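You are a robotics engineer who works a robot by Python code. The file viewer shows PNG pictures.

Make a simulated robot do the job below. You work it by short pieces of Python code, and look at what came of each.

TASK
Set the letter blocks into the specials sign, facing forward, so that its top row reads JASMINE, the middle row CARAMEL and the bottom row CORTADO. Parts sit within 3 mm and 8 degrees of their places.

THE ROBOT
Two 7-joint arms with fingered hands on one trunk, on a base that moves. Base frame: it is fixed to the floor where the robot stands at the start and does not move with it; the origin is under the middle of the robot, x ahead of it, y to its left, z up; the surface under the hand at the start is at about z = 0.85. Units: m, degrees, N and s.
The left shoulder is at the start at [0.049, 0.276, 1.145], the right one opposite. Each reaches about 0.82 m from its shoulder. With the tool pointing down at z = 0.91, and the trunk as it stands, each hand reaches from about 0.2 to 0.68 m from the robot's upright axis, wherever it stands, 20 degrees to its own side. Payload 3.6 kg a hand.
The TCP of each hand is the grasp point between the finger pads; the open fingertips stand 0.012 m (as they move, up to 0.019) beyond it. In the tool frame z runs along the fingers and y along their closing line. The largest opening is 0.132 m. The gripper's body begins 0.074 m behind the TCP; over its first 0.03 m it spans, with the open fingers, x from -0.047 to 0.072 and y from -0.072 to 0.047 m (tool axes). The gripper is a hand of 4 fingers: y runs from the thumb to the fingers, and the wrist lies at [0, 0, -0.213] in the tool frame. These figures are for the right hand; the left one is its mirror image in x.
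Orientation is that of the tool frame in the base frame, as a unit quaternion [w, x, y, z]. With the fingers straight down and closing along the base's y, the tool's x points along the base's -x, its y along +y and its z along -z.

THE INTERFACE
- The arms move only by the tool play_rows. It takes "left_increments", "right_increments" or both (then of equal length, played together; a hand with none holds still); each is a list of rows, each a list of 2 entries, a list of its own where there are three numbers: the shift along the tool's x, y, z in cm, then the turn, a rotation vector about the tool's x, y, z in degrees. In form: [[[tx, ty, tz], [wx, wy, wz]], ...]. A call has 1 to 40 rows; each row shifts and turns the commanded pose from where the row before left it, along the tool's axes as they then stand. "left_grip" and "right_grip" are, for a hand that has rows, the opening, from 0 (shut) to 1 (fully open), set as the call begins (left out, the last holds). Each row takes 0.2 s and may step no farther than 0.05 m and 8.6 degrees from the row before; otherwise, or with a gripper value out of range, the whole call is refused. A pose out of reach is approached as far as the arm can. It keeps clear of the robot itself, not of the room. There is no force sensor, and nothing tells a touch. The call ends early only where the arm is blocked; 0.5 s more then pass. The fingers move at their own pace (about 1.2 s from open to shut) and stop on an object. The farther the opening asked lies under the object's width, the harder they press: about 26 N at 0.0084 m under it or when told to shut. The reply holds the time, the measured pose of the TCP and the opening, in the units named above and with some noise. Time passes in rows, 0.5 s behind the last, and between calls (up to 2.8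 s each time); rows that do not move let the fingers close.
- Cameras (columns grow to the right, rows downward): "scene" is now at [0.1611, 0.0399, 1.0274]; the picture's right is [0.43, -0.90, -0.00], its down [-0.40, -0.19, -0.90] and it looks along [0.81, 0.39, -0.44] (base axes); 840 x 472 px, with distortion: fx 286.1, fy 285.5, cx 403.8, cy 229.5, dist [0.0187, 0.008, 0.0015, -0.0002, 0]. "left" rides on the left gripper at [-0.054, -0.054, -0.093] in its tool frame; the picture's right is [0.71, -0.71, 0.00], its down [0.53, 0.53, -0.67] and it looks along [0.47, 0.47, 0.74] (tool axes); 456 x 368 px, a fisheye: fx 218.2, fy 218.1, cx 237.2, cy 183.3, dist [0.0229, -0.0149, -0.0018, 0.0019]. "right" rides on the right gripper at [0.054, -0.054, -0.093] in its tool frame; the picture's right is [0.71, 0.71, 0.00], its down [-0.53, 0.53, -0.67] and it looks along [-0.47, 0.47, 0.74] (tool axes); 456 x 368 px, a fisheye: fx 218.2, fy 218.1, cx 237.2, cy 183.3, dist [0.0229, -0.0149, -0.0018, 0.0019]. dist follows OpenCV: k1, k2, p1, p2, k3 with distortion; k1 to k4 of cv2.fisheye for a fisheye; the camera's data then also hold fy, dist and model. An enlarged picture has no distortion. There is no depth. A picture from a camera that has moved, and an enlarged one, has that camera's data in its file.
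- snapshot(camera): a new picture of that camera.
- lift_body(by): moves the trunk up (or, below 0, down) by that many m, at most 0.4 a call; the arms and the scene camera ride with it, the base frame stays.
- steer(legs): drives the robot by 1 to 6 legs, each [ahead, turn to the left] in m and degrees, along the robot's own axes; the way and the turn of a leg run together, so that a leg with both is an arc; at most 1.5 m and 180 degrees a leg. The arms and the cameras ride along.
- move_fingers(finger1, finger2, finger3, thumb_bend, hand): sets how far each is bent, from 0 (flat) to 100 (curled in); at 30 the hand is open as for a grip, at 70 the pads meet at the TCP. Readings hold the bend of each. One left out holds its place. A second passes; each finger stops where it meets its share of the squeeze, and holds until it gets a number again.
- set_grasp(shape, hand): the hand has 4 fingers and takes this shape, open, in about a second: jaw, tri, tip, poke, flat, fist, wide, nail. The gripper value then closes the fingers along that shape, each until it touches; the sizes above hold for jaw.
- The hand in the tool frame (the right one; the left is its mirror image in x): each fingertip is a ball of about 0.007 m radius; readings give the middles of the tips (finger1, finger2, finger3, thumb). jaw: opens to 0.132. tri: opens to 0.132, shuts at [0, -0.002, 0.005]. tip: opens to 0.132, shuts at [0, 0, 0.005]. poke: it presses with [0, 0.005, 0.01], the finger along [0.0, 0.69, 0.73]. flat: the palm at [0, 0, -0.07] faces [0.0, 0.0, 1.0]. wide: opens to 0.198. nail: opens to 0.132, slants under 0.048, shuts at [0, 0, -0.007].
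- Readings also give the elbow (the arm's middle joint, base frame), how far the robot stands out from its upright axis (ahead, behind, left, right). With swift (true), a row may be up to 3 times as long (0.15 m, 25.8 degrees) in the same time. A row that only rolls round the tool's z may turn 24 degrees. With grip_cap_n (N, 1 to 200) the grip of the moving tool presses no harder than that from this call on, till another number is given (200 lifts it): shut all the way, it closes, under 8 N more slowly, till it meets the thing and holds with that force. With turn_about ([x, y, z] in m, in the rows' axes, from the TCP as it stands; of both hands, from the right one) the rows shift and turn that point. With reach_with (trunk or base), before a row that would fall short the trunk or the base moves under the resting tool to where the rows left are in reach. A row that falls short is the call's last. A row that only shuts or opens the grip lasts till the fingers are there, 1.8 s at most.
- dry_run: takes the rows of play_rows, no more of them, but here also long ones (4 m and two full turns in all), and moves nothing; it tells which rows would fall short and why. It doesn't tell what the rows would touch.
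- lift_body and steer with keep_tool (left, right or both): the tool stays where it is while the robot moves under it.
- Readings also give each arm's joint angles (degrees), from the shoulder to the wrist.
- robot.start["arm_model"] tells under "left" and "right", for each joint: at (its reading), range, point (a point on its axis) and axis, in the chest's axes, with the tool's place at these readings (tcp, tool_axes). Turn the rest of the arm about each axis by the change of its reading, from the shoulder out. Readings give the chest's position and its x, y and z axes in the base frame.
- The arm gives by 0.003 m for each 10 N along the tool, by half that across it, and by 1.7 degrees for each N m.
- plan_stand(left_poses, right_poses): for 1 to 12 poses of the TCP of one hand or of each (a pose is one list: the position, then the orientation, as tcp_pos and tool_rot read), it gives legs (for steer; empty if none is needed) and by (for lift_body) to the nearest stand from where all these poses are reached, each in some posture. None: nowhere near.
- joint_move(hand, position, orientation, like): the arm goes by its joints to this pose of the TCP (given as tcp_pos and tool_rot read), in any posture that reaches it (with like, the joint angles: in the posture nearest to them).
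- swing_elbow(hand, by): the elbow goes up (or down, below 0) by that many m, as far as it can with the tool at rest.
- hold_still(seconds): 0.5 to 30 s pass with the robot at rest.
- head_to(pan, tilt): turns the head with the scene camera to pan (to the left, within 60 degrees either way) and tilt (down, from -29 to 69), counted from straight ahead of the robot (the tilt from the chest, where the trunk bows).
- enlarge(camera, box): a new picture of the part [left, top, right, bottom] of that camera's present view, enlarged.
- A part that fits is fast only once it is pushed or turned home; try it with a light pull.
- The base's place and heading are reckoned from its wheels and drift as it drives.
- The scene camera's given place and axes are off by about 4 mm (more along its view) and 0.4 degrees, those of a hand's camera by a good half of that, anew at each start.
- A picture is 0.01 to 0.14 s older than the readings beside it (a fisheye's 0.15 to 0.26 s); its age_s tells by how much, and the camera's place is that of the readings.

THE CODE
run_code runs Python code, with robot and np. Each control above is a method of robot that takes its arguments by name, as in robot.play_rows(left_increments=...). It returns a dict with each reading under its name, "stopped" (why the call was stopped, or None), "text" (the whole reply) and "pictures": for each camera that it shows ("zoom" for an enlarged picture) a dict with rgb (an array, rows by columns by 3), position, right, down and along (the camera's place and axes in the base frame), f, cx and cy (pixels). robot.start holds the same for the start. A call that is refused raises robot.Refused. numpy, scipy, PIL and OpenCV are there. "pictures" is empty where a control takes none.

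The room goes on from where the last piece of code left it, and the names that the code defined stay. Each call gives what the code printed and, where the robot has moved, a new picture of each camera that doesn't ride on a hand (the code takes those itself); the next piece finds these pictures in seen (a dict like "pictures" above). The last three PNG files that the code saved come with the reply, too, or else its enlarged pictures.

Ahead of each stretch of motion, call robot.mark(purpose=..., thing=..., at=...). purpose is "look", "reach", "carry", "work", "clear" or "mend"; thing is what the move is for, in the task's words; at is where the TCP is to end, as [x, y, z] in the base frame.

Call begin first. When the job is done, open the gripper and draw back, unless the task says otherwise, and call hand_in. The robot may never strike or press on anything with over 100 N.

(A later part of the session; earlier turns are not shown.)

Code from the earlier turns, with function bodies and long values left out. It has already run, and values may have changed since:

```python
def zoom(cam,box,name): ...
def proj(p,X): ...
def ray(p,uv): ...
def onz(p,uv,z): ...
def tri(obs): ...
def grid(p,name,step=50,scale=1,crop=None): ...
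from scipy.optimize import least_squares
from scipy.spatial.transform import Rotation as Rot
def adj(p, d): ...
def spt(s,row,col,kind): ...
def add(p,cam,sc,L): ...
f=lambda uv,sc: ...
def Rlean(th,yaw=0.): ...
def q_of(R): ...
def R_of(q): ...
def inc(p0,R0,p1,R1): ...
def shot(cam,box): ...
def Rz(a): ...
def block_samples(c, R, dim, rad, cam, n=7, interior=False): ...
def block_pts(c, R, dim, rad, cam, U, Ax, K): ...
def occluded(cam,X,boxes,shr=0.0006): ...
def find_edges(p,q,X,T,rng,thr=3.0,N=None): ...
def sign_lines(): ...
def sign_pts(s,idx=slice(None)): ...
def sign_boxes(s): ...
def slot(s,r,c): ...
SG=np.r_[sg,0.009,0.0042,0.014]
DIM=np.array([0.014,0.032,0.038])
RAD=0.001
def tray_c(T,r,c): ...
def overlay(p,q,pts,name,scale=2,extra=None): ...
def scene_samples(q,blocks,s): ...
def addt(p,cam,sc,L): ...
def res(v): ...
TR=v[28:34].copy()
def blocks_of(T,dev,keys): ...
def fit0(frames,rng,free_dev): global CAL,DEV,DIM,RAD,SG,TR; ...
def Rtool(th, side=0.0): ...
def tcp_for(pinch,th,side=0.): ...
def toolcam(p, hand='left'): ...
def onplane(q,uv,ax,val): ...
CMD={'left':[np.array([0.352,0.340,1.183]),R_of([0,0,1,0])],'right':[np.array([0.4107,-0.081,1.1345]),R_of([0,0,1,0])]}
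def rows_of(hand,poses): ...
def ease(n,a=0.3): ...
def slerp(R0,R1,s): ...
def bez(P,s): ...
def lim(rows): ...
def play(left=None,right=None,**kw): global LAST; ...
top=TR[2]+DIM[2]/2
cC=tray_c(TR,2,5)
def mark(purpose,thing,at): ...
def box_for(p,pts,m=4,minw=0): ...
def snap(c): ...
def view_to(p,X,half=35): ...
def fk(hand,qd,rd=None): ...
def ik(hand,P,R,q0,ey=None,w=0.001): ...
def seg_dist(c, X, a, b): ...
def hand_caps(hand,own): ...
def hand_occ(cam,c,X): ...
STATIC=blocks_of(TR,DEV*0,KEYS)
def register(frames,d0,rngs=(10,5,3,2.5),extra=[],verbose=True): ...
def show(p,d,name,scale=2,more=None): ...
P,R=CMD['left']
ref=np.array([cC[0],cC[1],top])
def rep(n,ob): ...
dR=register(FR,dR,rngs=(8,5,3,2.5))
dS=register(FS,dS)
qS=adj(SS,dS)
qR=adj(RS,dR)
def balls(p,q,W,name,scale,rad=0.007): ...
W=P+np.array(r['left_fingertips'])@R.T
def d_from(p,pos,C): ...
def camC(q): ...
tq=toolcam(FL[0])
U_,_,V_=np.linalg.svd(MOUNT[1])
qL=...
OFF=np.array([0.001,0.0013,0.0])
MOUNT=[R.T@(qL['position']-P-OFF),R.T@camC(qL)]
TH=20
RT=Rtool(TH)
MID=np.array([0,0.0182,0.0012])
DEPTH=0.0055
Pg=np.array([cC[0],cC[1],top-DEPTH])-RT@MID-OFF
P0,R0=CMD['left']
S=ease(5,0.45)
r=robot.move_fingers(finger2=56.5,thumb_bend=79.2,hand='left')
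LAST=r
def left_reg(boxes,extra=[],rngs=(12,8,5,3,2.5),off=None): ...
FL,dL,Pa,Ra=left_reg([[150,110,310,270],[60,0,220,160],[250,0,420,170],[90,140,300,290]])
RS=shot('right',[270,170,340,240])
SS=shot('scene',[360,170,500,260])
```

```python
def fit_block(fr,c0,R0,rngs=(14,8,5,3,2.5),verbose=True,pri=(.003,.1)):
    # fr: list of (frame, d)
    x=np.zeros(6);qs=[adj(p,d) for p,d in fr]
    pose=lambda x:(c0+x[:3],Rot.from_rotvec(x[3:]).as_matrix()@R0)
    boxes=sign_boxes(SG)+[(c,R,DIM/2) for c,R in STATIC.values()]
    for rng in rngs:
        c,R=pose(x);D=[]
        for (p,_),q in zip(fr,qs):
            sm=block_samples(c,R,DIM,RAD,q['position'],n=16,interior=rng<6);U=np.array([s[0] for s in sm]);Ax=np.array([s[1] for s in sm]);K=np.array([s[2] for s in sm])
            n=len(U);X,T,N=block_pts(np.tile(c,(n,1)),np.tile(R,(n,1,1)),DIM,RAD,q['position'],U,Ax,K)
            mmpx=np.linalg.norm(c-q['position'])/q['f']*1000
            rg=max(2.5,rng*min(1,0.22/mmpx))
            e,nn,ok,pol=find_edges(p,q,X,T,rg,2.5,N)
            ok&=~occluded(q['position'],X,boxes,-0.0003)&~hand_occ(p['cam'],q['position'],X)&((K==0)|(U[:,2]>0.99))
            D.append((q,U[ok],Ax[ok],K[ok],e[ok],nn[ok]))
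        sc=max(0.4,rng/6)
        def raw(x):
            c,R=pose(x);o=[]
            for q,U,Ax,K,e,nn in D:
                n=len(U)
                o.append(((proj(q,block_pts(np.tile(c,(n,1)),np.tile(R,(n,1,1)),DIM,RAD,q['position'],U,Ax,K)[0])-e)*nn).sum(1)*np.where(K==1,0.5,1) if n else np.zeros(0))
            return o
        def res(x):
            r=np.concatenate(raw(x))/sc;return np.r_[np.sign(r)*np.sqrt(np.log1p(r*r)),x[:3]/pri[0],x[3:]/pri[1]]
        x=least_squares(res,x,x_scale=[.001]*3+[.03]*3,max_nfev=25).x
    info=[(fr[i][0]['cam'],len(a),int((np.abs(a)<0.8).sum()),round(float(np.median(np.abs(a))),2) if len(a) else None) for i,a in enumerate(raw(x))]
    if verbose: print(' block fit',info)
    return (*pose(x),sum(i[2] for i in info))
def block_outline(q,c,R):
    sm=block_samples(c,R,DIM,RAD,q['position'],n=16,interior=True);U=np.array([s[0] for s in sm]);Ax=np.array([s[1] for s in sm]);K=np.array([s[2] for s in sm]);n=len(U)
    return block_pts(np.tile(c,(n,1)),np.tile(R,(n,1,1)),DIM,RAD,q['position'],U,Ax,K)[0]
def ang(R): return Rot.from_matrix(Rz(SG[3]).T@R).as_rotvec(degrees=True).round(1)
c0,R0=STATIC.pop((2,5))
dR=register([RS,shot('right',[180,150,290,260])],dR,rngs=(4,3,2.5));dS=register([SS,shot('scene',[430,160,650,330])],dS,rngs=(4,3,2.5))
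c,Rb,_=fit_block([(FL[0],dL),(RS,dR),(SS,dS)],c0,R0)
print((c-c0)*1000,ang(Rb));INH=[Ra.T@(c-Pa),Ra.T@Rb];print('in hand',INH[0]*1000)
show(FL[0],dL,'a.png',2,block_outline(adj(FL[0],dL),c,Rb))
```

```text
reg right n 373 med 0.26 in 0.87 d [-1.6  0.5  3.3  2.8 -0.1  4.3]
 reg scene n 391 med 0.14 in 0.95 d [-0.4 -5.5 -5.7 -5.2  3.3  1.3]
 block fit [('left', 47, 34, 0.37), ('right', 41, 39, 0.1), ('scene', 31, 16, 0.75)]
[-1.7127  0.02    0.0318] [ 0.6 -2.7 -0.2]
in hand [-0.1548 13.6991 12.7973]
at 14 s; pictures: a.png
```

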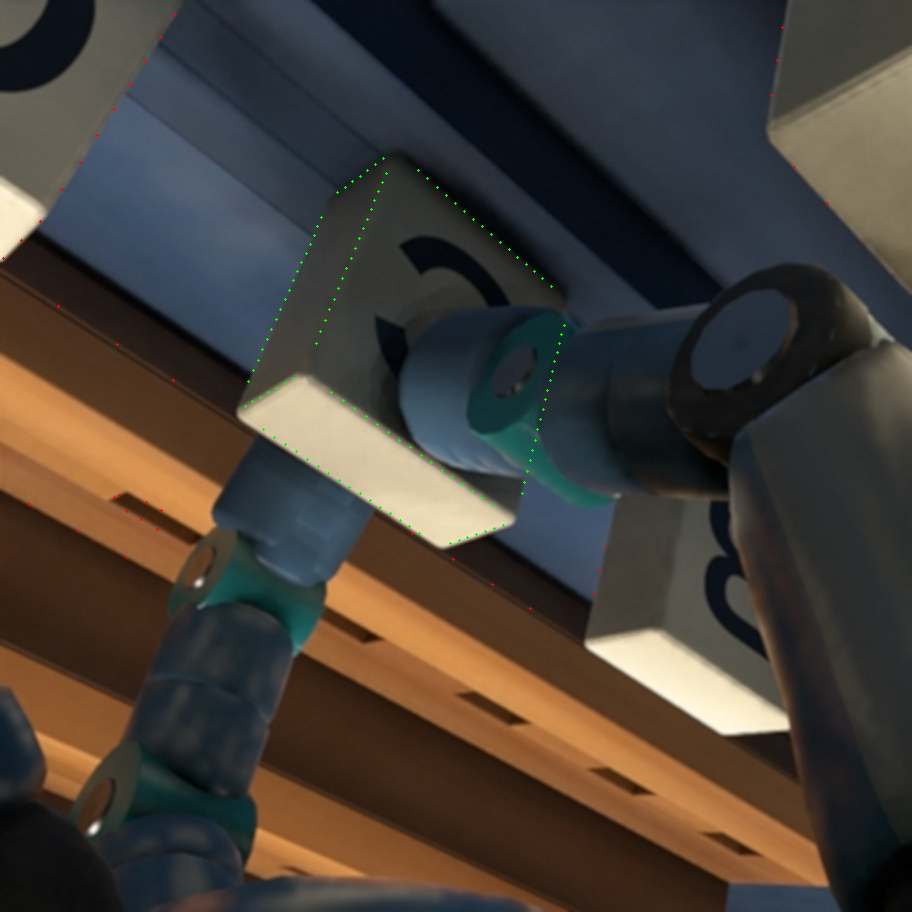

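```python
def arc(P0,R0,P1,R1,up0,up1,lift0,lift1,vmax=0.2,v0=0.03,acc=0.22,v1=0.012,settle=1):
    z=np.array([0,0,1.]);A=P0+z*up0;B=P1+z*up1
    D=[P0+(A-P0)*t for t in np.linspace(0,1,20)[:-1]]
    h=(B-A)*[1,1,0]
    D+=[bez([A,A+z*lift0,A+z*lift0+h*0.3,B+z*lift1-h*0.3,B+z*lift1,B],t) for t in np.linspace(0,1,200)]
    D+=[B+(P1-B)*t for t in np.linspace(0,1,20)[1:]]
    D=np.array(D);s=np.r_[0,np.cumsum(np.linalg.norm(np.diff(D,axis=0),axis=1))]+np.arange(len(D))*1e-9;L=s[-1]
    v=np.minimum(vmax,np.minimum(np.sqrt(v0**2+2*acc*s),np.sqrt(v1**2+2*acc*0.7*np.maximum(L-s,0))))
    t=np.r_[0,np.cumsum(np.diff(s)/((v[1:]+v[:-1])/2))];n=int(np.ceil(t[-1]/0.2))
    ss=np.interp(np.arange(1,n+1)/n*t[-1],t,s);sa,sb=s[19],s[218]
    out=[]
    for x in ss:
        u=np.clip((x-sa)/(sb-sa),0,1);out.append((np.array([np.interp(x,s,D[:,k]) for k in range(3)]),slerp(R0,R1,u*u*(3-2*u))))
    out[-1]=(np.array(P1,float),R1)
    return out+[out[-1]]*settle
def box_dist(X,c,R,h):
    d=np.abs((X-c)@R)-h;return np.linalg.norm(np.maximum(d,0),axis=1)+np.minimum(d.max(1),0)
def hand_spheres():
    tips=np.array(LAST['left_fingertips']);bend=LAST['left_bend'];S=[]
    for tip,b,u in zip(tips,bend,np.array([[-1,0,0],[0,1,0],[1,0,0],[0,-1,0.]])):
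        pr=np.interp(b,[5,30,52,56,73,80],[.0674,.0594,.0515,.049,.0343,.031]);pz=np.interp(b,[5,30,52,70,80],[-.046,-.039,-.035,-.032,-.032])
        B=u*0.036+[0,0,-0.072];Pp=u*pr+[0,0,pz]
        S+=[(B+(Pp-B)*t,0.008) for t in np.linspace(0,1,5)]+[(Pp+(tip-Pp)*t,0.0075) for t in np.linspace(0.2,1,5)]
    S.append((np.array([-.054,-.054,-.098]),0.025));S.append((np.array([0,0,-0.11]),0.047))
    return np.array([s[0] for s in S]),np.array([s[1] for s in S])
TAB=0.012
def clearance(poses,inh=None,skip0=0.0,skip1=0.0,ignore=()):
    boxes=[(k,c,R,DIM/2) for k,(c,R) in STATIC.items() if k not in ignore]+[(('sign',i),c,R,np.array(h)) for i,(c,R,h) in enumerate(sign_boxes(SG))]
    Sx,Sr=hand_spheres();pts=[CMD['left']]+list(poses);best={'hand':(1,None),'block':(1,None)}
    if inh is not None:
        g=np.array([[a*DIM[0]/2,b*DIM[1]/2,c*DIM[2]/2] for a in(-1,1) for b in(-1,0,1) for c in(-1,0,1)]+[[a*.004,b*.009,-DIM[2]/2-TAB] for a in(-1,1) for b in(-1,1)])
        G=inh[0]+g@inh[1].T
    for i,((p0,r0),(p1,r1)) in enumerate(zip(pts,pts[1:])):
        for t in(0.25,0.5,0.75,1):
            p=p0+(p1-p0)*t+OFF;Rr=slerp(r0,r1,t)
            if np.linalg.norm(p-OFF-pts[0][0])<skip0 or np.linalg.norm(p-OFF-pts[-1][0])<skip1: continue
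            for k,c,R,h in boxes:
                if np.linalg.norm(c-p)>0.3: continue
                d=(box_dist(p+Sx@Rr.T,c,R,h)-Sr).min()
                if d<best['hand'][0]: best['hand']=(round(float(d),4),k,i)
                if inh is not None:
                    d=box_dist(p+G@Rr.T,c,R,h).min()
                    if d<best['block'][0]: best['block']=(round(float(d),4),k,i)
    return best
def tool_for(cb,Rb,inh): R=Rb@inh[1].T;return cb-R@inh[0],R
tgt=slot(SG,0,0)
Rh=RT;Phv=tgt+[-0.001,0,0.018+0.02]-Rh@INH[0]-OFF
path=arc(*CMD['left'],Phv,Rh,0.026,0.008,0.05,0.04)
print(len(path),lim(rows_of('left',path)),clearance(path,INH,0.02),np.array([p[0] for p in path]))
d=robot.dry_run(left_increments=rows_of('left',path))['text'];print(d[:100])
```

```text
13 (np.float64(3.952872009443975), np.float64(3.1172264444591966e-16)) {'hand': (0.0113, ('sign', 1), 11), 'block': (0.0081, ('sign', 0), 11)} [[0.4522 0.1492 0.9072]
 [0.4522 0.1493 0.9261]
 [0.4578 0.16   0.9498]
 [0.4728 0.1891 0.9642]
 [0.4908 0.2238 0.9701]
 [0.509  0.2588 0.9717]
 [0.5253 0.2903 0.9702]
 [0.5387 0.3162 0.9658]
 [0.5487 0.3355 0.9573]
 [0.5538 0.3454 0.9443]
 [0.5545 0.3467 0.9331]
 [0.5545 0.3467 0.9277]
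 [0.5545 0.3467 0.9277]]
every row is in reach
left fingertips at the last pose, as now bent (base frame): [[0.552, 0.25, 0.9
at 14 s; pictures: scene
```

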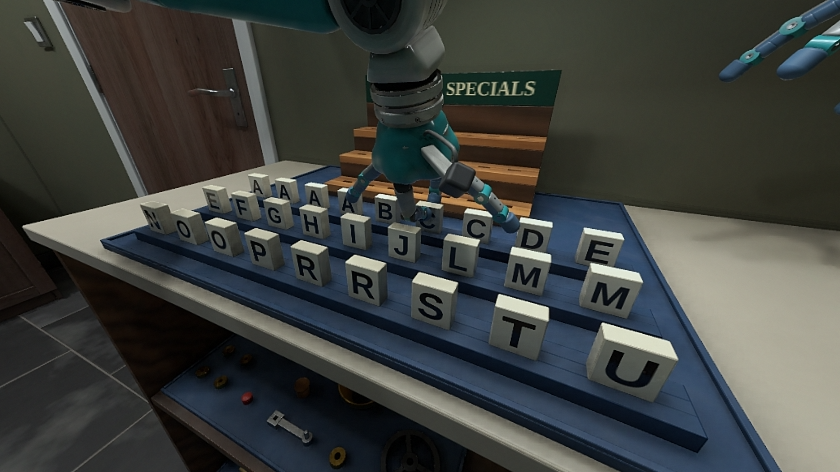

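```python
path=arc(*CMD['left'],Phv,Rh,0.028,0.008,0.045,0.035,v0=0.015,acc=0.17)
print(len(path),clearance(path,INH,0.02))
mark('carry','letter block C',Phv)
r=play(path);print(r['left_fingertips'],r['left_elbow'],r['right_elbow'])
def held_box(off=None):
    P,R=CMD['left'];off=OFF if off is None else off;return P+off+R@INH[0],R@INH[1]
def views(c,m=0.035):
    PR,PSc=snap('right'),snap('scene')
    pts=np.array([c+[dx,dy,dz] for dx in(-m*0.7,m*0.7) for dy in(-m*0.7,m*0.7) for dz in(-m-0.01,m*0.8)])
    return shot('right',box_for(adj(PR,dR),pts,2,60)),shot('scene',box_for(adj(PSc,dS),pts,2,78))
c,Rb=held_box();ex=[(c-[0,0,0.006],Rb,DIM/2+[0,0,0.006])]
FL,dL,Pa,Ra=left_reg([[160,90,290,220],[60,0,220,160],[250,0,420,170],[90,130,260,290]],ex)
RS,SS=views(c)
grid(FL[0],'a.png',scale=2);grid(RS,'b.png',scale=2);grid(SS,'c.png',scale=1.5)
```

```text
15 {'hand': (0.0113, ('sign', 1), 13), 'block': (0.0081, ('sign', 0), 13)}
left t 16.6 stopped None read-cmd mm [2.7 1.2 1.3] deg [ 0.24 -0.2   0.09]
[[-0.0975, 0.0002, -0.011], [0.0002, 0.0292, 0.0053], [0.097, -0.0005, -0.011], [0.0003, 0.0068, -0.0029]] [0.2471, 0.5169, 1.1645] [0.3535, -0.3429, 1.138]
 reg left n 251 med 0.19 in 0.92 d [ 2.8  0.7 -2.4 -1.5  3.  -3.1]
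 actual-cmd mm [1.66 2.37 0.78] deg [ 0.4  -0.17  0.04]
at 17 s; pictures: scene, a.png, b.png, c.png
```

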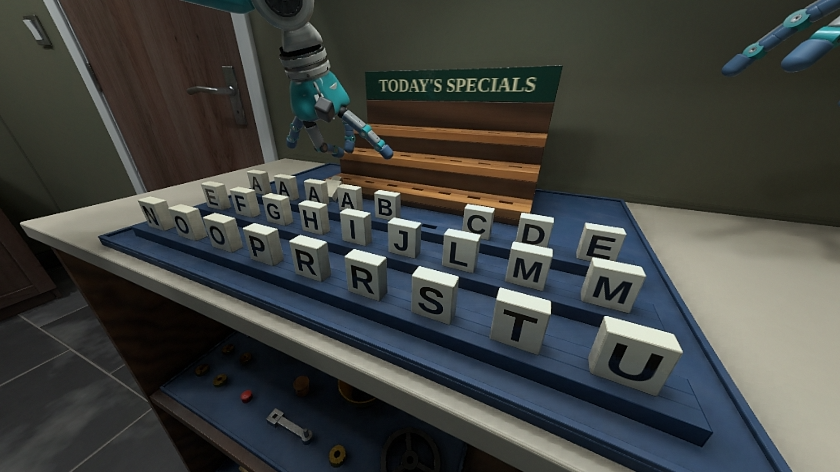

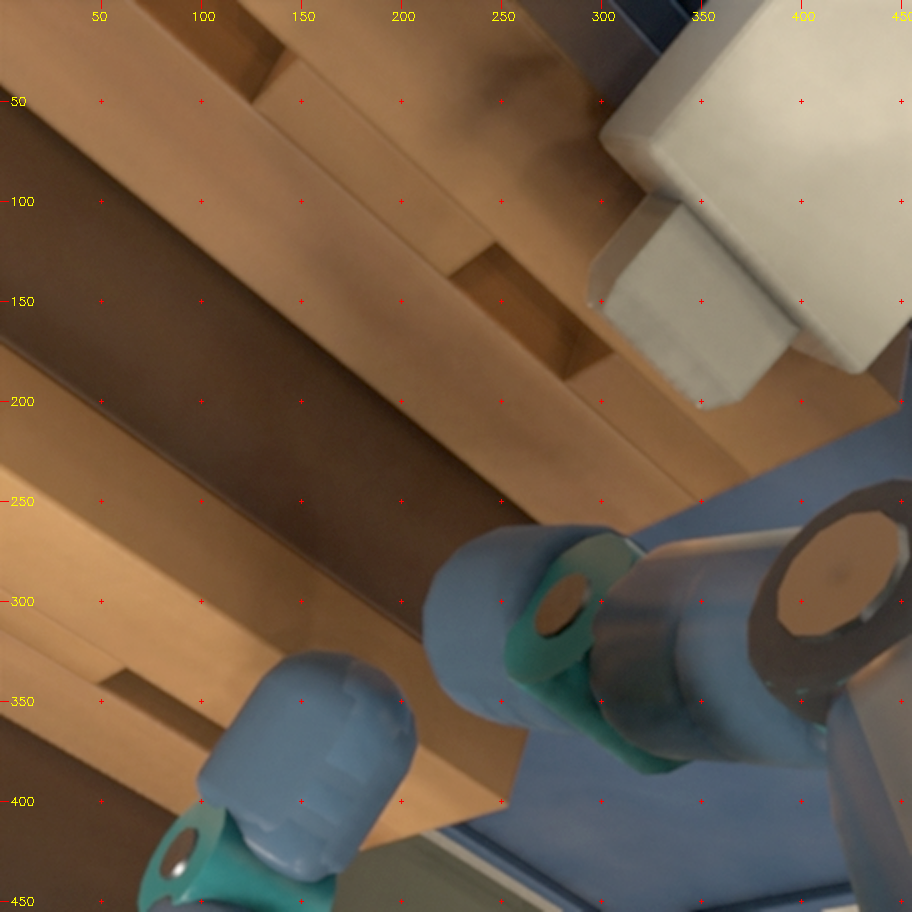

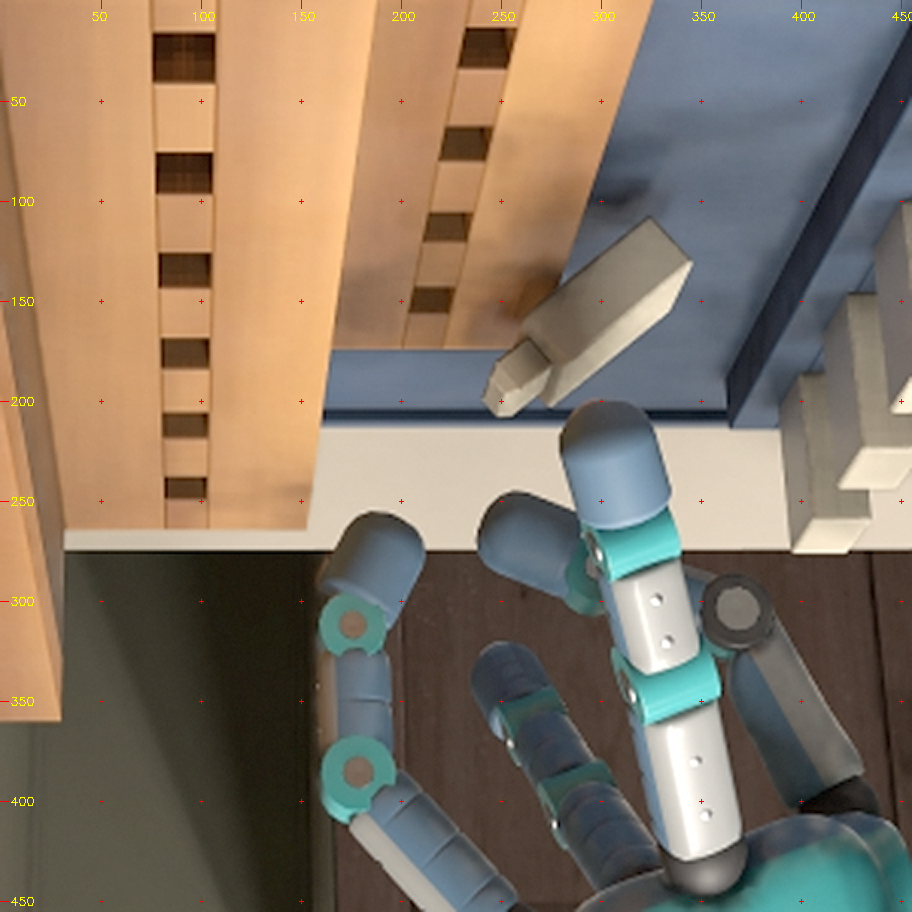

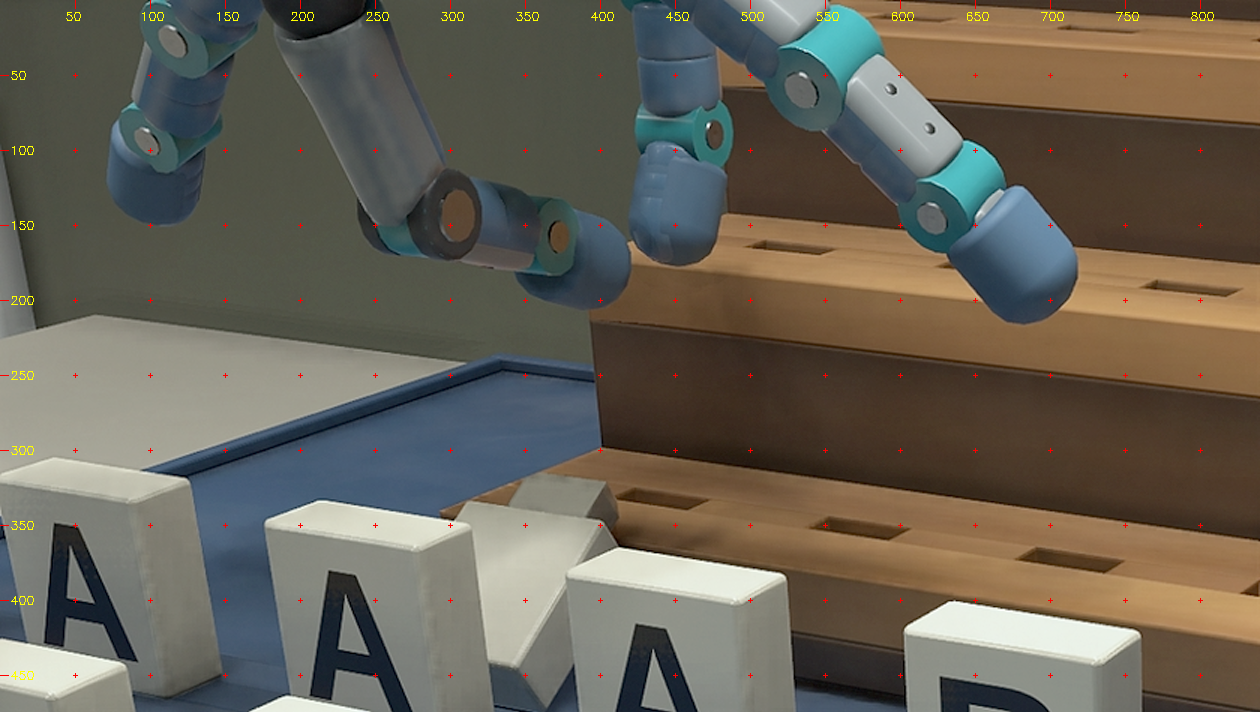

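```python
Fq=shot('left',[150,110,310,270]);grid(Fq,'a.png',scale=2)
dR=register([RS,shot('right',[180,150,290,260])],dR,rngs=(6,4,3,2.5));dS=register([SS,shot('scene',[430,160,650,330]),shot('scene',[125,160,325,275])],dS,rngs=(6,4,3,2.5))
FB=shot('left',[215,45,335,165])
qR=adj(RS,dR);qS=adj(SS,dS);qL=adj(FL[0],dL)
for n,ob in(('bottom back right',[(qL,f((655,150),2)),(qR,f((551,407),2))]),('bottom front right',[(qL,f((601,137),2)),(qR,f((522,332),2))]),('top back right',[(qS,f((492,664),1.5)),(qR,f((693,263),2))])):
    print(n,tri(ob))
a=np.radians(-130);Rf=Rz(SG[3])@Rot.from_rotvec([0,a,0]).as_matrix()
X,_=tri([(qL,f((655,150),2)),(qR,f((551,407),2))]);cf=X-Rf@[0.007,-0.016,-0.018];print(cf)
FR_=[(FB,dL),(FL[0],dL),(RS,dR),(SS,dS)]
cf,Rf,_=fit_block(FR_,cf,Rf,rngs=(20,14,8,5,3,2.5));print(cf,Rf,ang(Rf))
show(FB,dL,'b.png',2,block_outline(adj(FB,dL),cf,Rf));show(RS,dR,'c.png',2,block_outline(qR,cf,Rf))
```

```text
reg right n 437 med 0.33 in 0.83 d [-1.7  0.5  3.6  2.7  0.2  4.3]
 reg scene n 966 med 0.14 in 0.95 d [-0.4 -5.4 -5.6 -5.   3.5  1. ]
bottom back right (array([0.544 , 0.3369, 0.903 ]), [52.3, 20.8])
bottom front right (array([0.552 , 0.3364, 0.8894]), [28.3, 12.3])
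top back right (array([0.5169, 0.3474, 0.8702]), [14.8, 9.5])
[0.5348 0.353  0.886 ]
 block fit [('left', 38, 30, 0.23), ('left', 14, 11, 0.1), ('right', 73, 56, 0.32), ('scene', 8, 5, 0.68)]
[0.5381 0.3507 0.8848] [[-0.629   0.0183 -0.7772]
 [ 0.045   0.9989 -0.0129]
 [ 0.7761 -0.0431 -0.6292]] [  -1.9 -129.     2.5]
at 17 s; pictures: a.png, b.png, c.png
```

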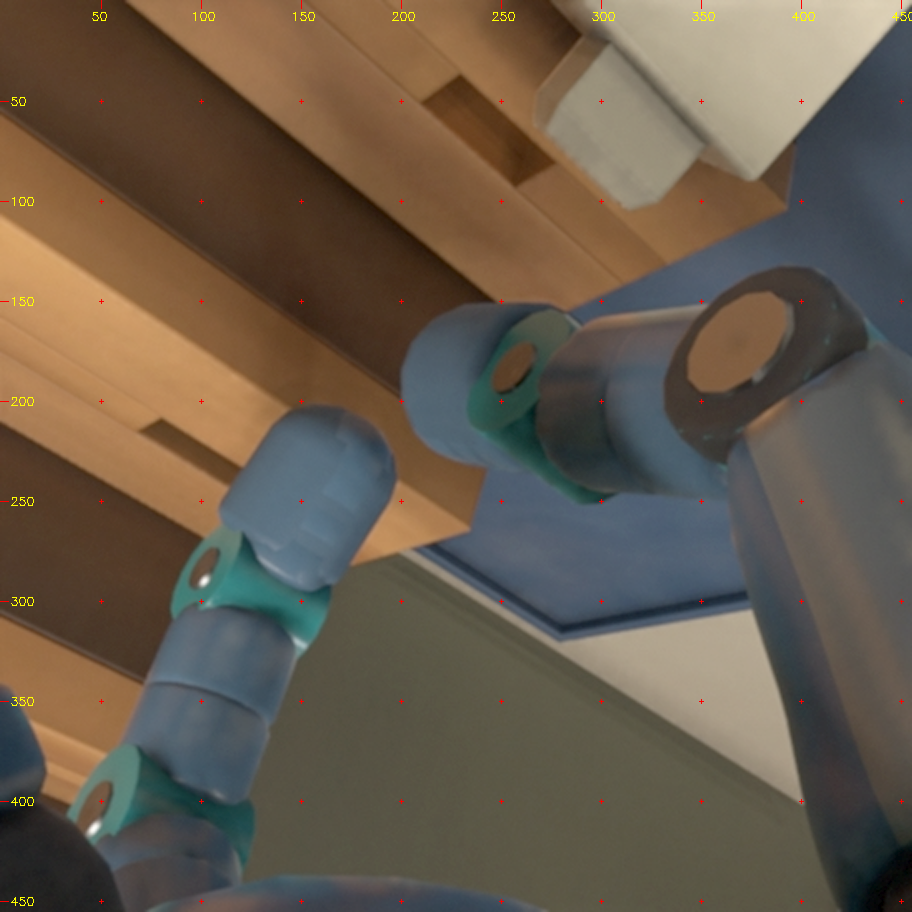

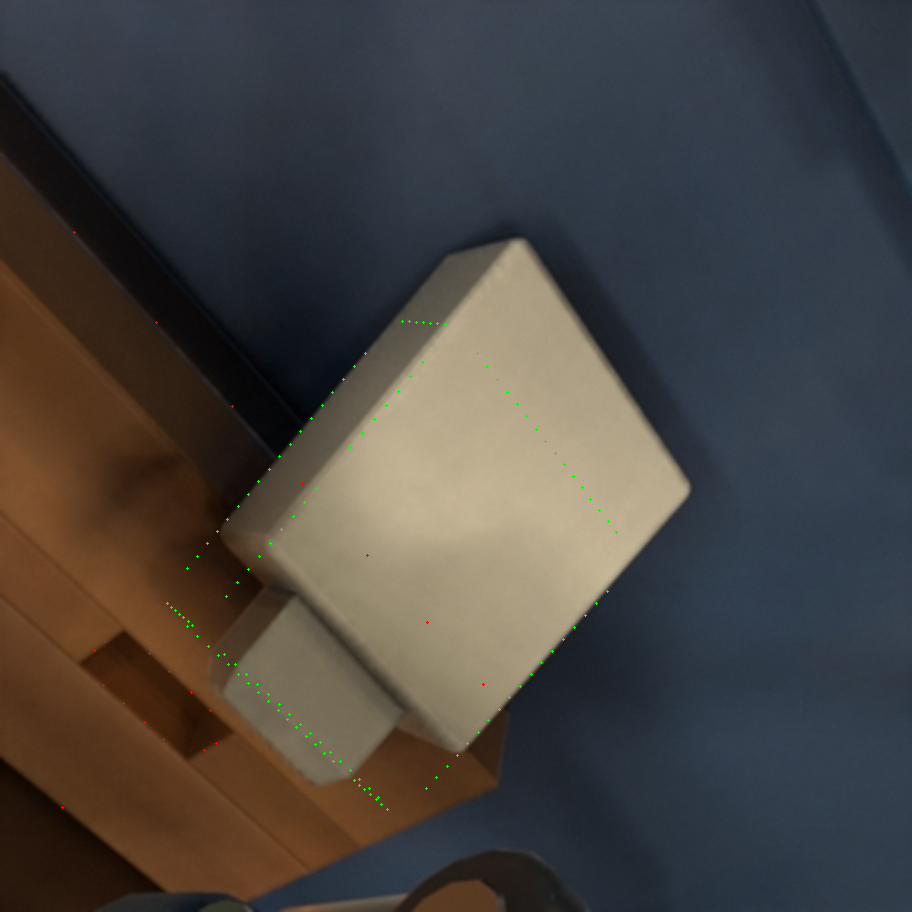

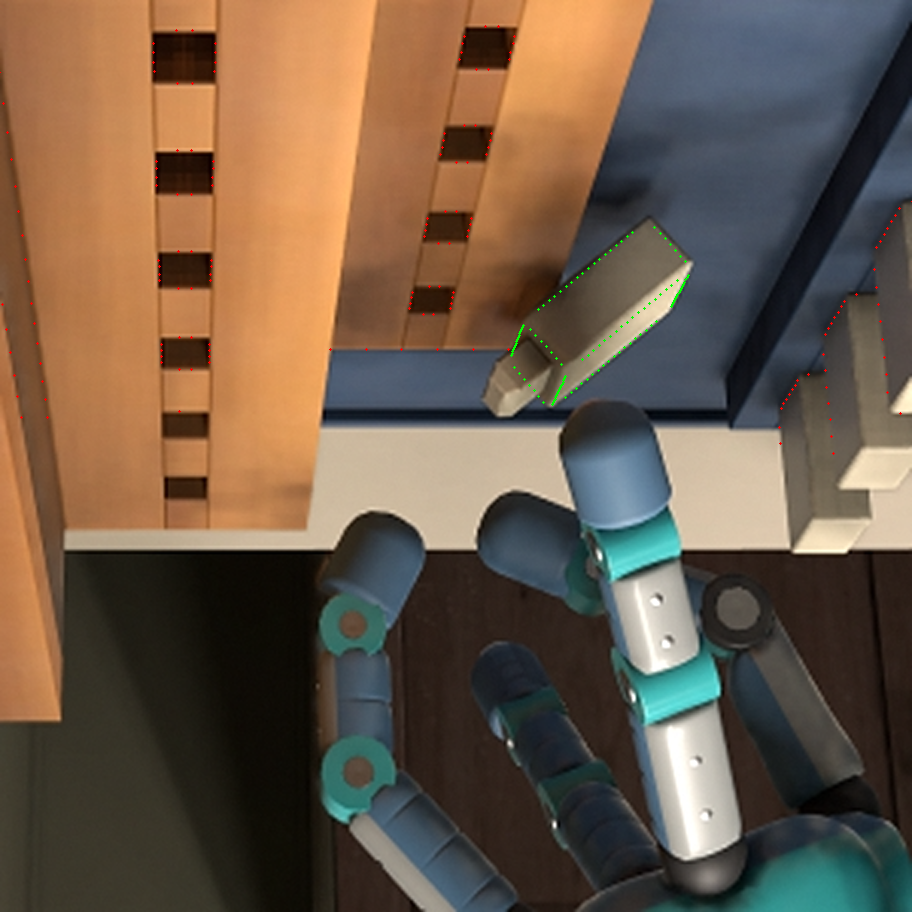

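```python
qB=adj(FB,dL)
cor=[(qB,2,(1,-1,1),(521,237)),(qB,2,(1,1,1),(692,489)),(qB,2,(1,1,-1),(459,753)),(qB,2,(1,-1,-1),(270,545)),(qB,2,(-1,-1,-1),(220,530)),(qB,2,(-1,-1,1),(447,257)),
(qR,2,(-1,-1,1),(650,217)),(qR,2,(1,-1,1),(693,263)),(qR,2,(1,1,-1),(551,407)),(qR,2,(-1,-1,-1),(522,330)),
(qS,1.5,(1,1,-1),(465,502)),(qS,1.5,(1,-1,-1),(604,520)),(qS,1.5,(1,-1,1),(520,668)),(qS,1.5,(-1,-1,1),(545,708))]
def rs(x,cor): 
    R=Rot.from_rotvec(x[3:]).as_matrix()@Rf
    return np.concatenate([proj(q,cf+x[:3]+R@(np.array(u)*(np.array([.014,.032,.036])/2-0.0003)))[0]-f(uv,sc) for q,sc,u,uv in cor])
for nm,sel in(('all',cor),('left',cor[:6])):
    o=least_squares(rs,np.zeros(6),args=(sel,),x_scale=[.001]*3+[.03]*3);R_=Rot.from_rotvec(o.x[3:]).as_matrix()@Rf
    print(nm,cf+o.x[:3],R_[:,2],R_[:,1],rs(o.x,cor).round(0))
print(FB['age_s'],RS['age_s'],SS['age_s'])
```

```text
all [0.5334 0.353  0.8751] [-0.7529  0.0032 -0.6581] [ 0.0225  0.9995 -0.0209] [  2.   7.   1.   2.  -0.  -0.  -1.   4.   3.   3.   6.   1.   7. -20.   8. -20.  10. -18.  11. -24.   3. -15.  -2. -15.   3.  -5.  11.  -7.]
left [0.5325 0.3515 0.8771] [-0.7032  0.0195 -0.7108] [ 0.0315  0.9995 -0.0037] [  1.   1.  -1.  -0.   1.  -0.  -1.  -1.  -0.   2.   1.  -1.   7. -19.   9. -20.  15. -13.  15. -18.   2. -22.  -2. -20.   5.  -5.  15. -10.]
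0.206 0.227 0.014
at 17 s; pictures: none, as the robot has not moved
```

```python
def mountcam(p):
    q=dict(p);q['position']=MOUNT[0];q['right'],q['down'],q['along']=MOUNT[1].T;return q
qm=mountcam(Fq)
print('thumb 79.2 DIP,PIP',onplane(qm,f([(514,367),(740,342)],2),0,-0.0075)*1000)
print('f2 56.5 DIP,PIP',onplane(qm,f([(205,568),(97,808)],2),0,-0.0075)*1000)
yy=Pa[1]
for n,uv,dy in(('f2 DIP',(352,625),-.0075),('f2 PIP',(357,773),-.0075),('t PIP',(737,611),-.0075),('f2 inner',(425,555),0),('f2 end',(375,512),0),('f2 outer',(318,582),0),('t inner',(477,536),0),('t low',(515,491),0),('t PIP low',(737,574),-.0075),('t PIP front',(775,611),-.0075)):
    X=onplane(qR,f([uv],2),1,yy+dy)[0];print(n,'base rel TCP',((X-Pa)*1000).round(1),'tool',(Ra.T@(X-Pa)*1000).round(1))
# tab
Rb_=Rot.from_rotvec(o.x[3:]).as_matrix()@Rf;cb_=cf+o.x[:3]
qq=dict(qB);qq['position']=Rb_.T@(qB['position']-cb_);qq['right'],qq['down'],qq['along']=(Rb_.T@camC(qB)).T
print('tab',onplane(qq,f([(297,596),(405,711),(232,668),(355,773),(222,692),(322,785)],2),0,0.0035)*1000)
print('tab side',onplane(qq,f([(268,587),(297,596),(212,655)],2),1,-0.0085)*1000)
```

```text
thumb 79.2 DIP,PIP [[ -7.5     -9.595  -16.5383]
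 [ -7.5    -31.6256 -32.6177]]
f2 56.5 DIP,PIP [[ -7.5     39.8282 -10.5811]
 [ -7.5     49.8078 -36.4145]]
f2 DIP base rel TCP [36.2 -7.5 23.2] tool [-7.  42.  -9.3]
f2 PIP base rel TCP [35.9 -7.5 51.8] tool [ -6.8  51.6 -36.3]
t PIP base rel TCP [-41.   -7.5  20.6] tool [ -7.7 -31.3 -33.5]
f2 inner base rel TCP [20.6  0.   7.5] tool [ 0.2 21.9  0.1]
f2 end base rel TCP [30.6  0.  -1.4] tool [ 0.3 28.3 11.8]
f2 outer base rel TCP [42.6  0.  12.9] tool [ 0.5 44.4  2.6]
t inner base rel TCP [9.8 0.  3.6] tool [ 0.1 10.5 -0. ]
t low base rel TCP [ 1.6  0.  -5.6] tool [-0.  -0.5  5.8]
t PIP low base rel TCP [-41.6  -7.5  13.3] tool [ -7.8 -34.4 -26.8]
t PIP front base rel TCP [-48.6  -7.5  20.7] tool [ -7.8 -38.4 -36.2]
tab [[  3.5     -8.747  -18.4187]
 [  3.5      9.0616 -18.3271]
 [  3.5     -9.118  -27.9184]
 [  3.5      9.3759 -26.6167]
 [  3.5     -8.2829 -30.3051]
 [  3.5      7.2862 -29.9611]]
tab side [[ -4.9279  -8.5    -18.1658]
 [  2.887   -8.5    -18.2866]
 [ -4.7333  -8.5    -27.2885]]
at 17 s; pictures: none, as the robot has not moved
```

```python
DIM=np.array([0.014,0.032,0.036]);top=TR[2]+0.0177
for k in STATIC: STATIC[k]=(np.array([*STATIC[k][0][:2],top-0.018]),STATIC[k][1])
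STATIC['fallen']=(np.array([0.533,0.352,0.876]),Rb_)
MID=np.array([0,0.017,0.0008]);DEPTH=0.009
def grasp_tcp(key,R,mid,depth,off):
    c=STATIC[key][0];return np.array([c[0],c[1],top-depth])-R@mid-off
key=(2,2);OFF=np.array([0.0005,0.0018,0.0005])
Pg=grasp_tcp(key,RT,MID,DEPTH,OFF);Phv=Pg+[0,0,0.024]
mark('reach','letter block A',Pg)
r=robot.move_fingers(finger2=53.5,thumb_bend=75,hand='left');LAST=r;print(r['left_fingertips'])
path=arc(*CMD['left'],Phv,RT,0.003,0.004,0.02,0.025,v0=0.02,acc=0.2)
print(len(path),clearance(path))
r=play(path)
FL,dL,Pa,Ra=left_reg([[150,90,310,250],[60,0,220,160],[250,0,420,170],[90,130,260,290]])
show(FL[0],dL,'a.png');show(FL[3],dL,'b.png')
RS,SS=views(STATIC['fallen'][0]+[-0.02,0,0.02]);show(RS,dR,'c.png')
```

```text
[[-0.0975, 0.0002, -0.011], [0.0004, 0.0355, 0.0063], [0.097, -0.0005, -0.011], [0.0005, 0.0017, -0.0002]]
9 {'hand': (0.0057, (2, 2), 8), 'block': (1, None)}
left t 19.8 stopped None read-cmd mm [2.4 0.5 0.2] deg [ 0.24 -0.2   0.09]
 reg left n 366 med 0.29 in 0.81 d [ 1.5 -0.1 -2.   0.5  2.5 -4.7]
 actual-cmd mm [ 0.35  1.8  -0.47] deg [ 0.31 -0.16 -0.03]
at 20 s; pictures: scene, a.png, b.png, c.png
```

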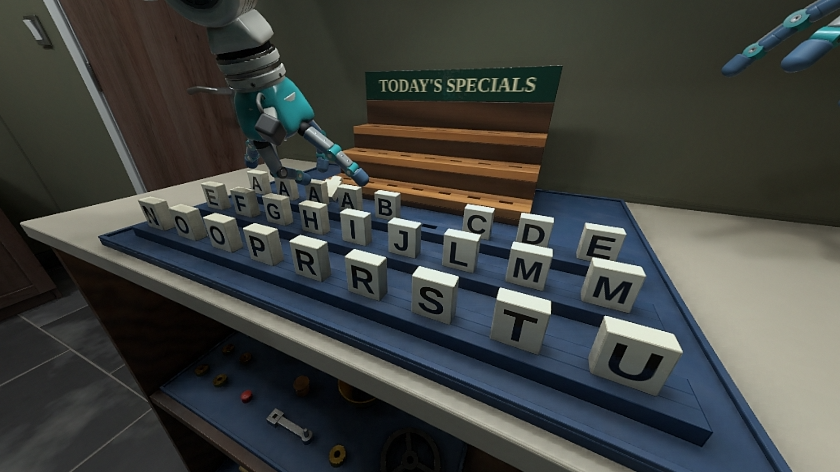

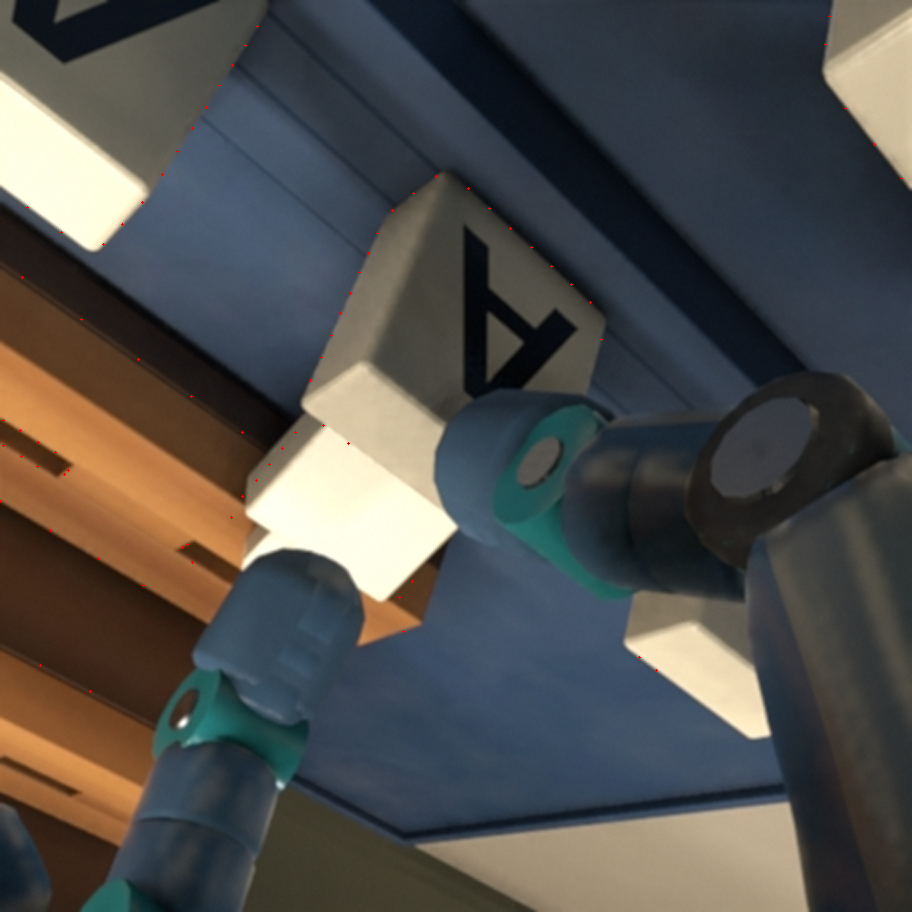

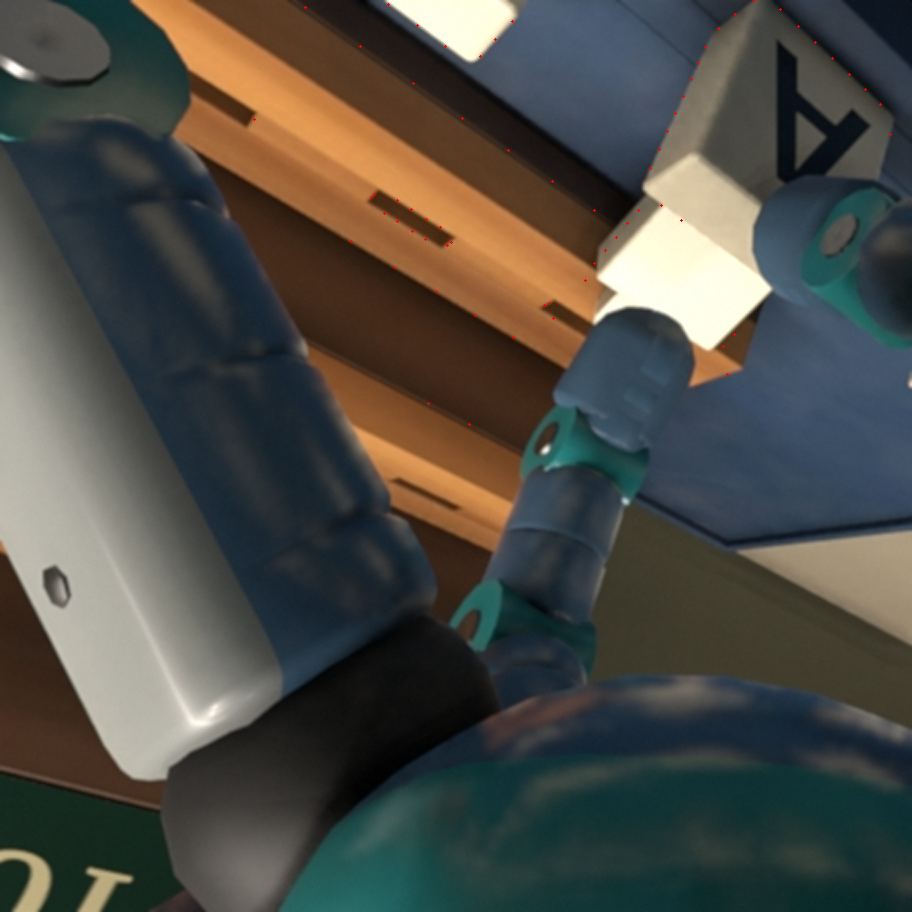

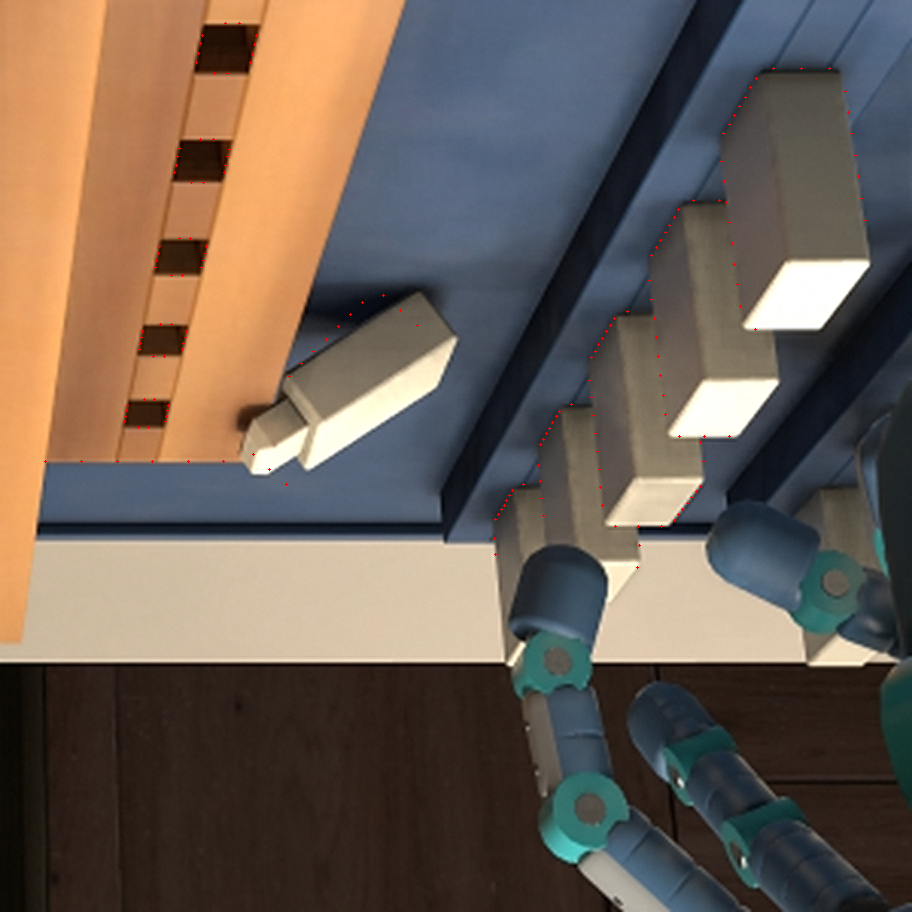

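```python
DIM=np.array([0.014,0.032,0.0353])
for k in STATIC:
    if k!='fallen': STATIC[k]=(np.array([*STATIC[k][0][:2],top-DIM[2]/2]),STATIC[k][1])
fal=STATIC.pop('fallen')
dR=register([RS,shot('right',[180,150,290,260]),shot('right',[270,110,350,200])],dR,rngs=(6,4,3,2.5));qR=adj(RS,dR)
FL,dL,Pa,Ra=left_reg([[150,90,310,250],[60,0,220,160],[250,0,420,170],[90,130,260,290]])
cA=STATIC[key][0]
for n,uv in(('f2 inner',(607,585)),('f2 end',(563,545)),('t inner',(706,543)),('t low',(750,502))):
    X=onplane(qR,f([uv],2),1,Pa[1])[0];print(n,((X-[cA[0],cA[1],top])*1000).round(1))
print('mid',(Pa+Ra@MID-[cA[0],cA[1],top])*1000)
FB=shot('left',[190,140,270,220]);qB=adj(FB,dL)
X1=onplane(qR,f([(421,292)],2),1,0.336)[0];print(X1)
a=np.radians(-123);Rf=Rz(SG[3])@Rot.from_rotvec([0,a,0]).as_matrix();cf=X1-Rf@[-0.007,-0.016,0.018]
SS=shot('scene',[290,150,390,215])
cf,Rf,_=fit_block([(FB,dL),(RS,dR),(SS,dS)],cf,Rf,rngs=(14,8,5,3,2.5));print(cf,ang(Rf),Rf[:,1],Rf[:,2])
show(FB,dL,'a.png',2,block_outline(qB,cf,Rf));show(RS,dR,'b.png',2,block_outline(qR,cf,Rf));show(SS,dS,'c.png',1.5,block_outline(adj(SS,dS),cf,Rf))
```

```text
reg right n 453 med 0.31 in 0.87 d [-1.7  0.5  3.2  2.9  0.3  4.7]
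 reg left n 364 med 0.27 in 0.87 d [ 1.4  0.1 -2.1  0.7  3.2 -3.9]
 actual-cmd mm [ 0.34  1.8  -0.22] deg [ 0.34 -0.11 -0.03]
f2 inner [11.2  0.2 16.4]
f2 end [19.2  0.2  8.2]
t inner [-9.7  0.2  7.9]
t low [-19.7   0.2  -0.5]
mid [-0.1681 -0.041  14.308 ]
[0.5153 0.336  0.8596]
 block fit [('left', 11, 11, 0.06), ('right', 80, 62, 0.29), ('scene', 29, 28, 0.32)]
[0.5272 0.3505 0.8743] [   0.8 -121.4    1.1] [-0.0082  0.9999 -0.0077] [-0.8535 -0.011  -0.5209]
at 20 s; pictures: a.png, b.png, c.png
```

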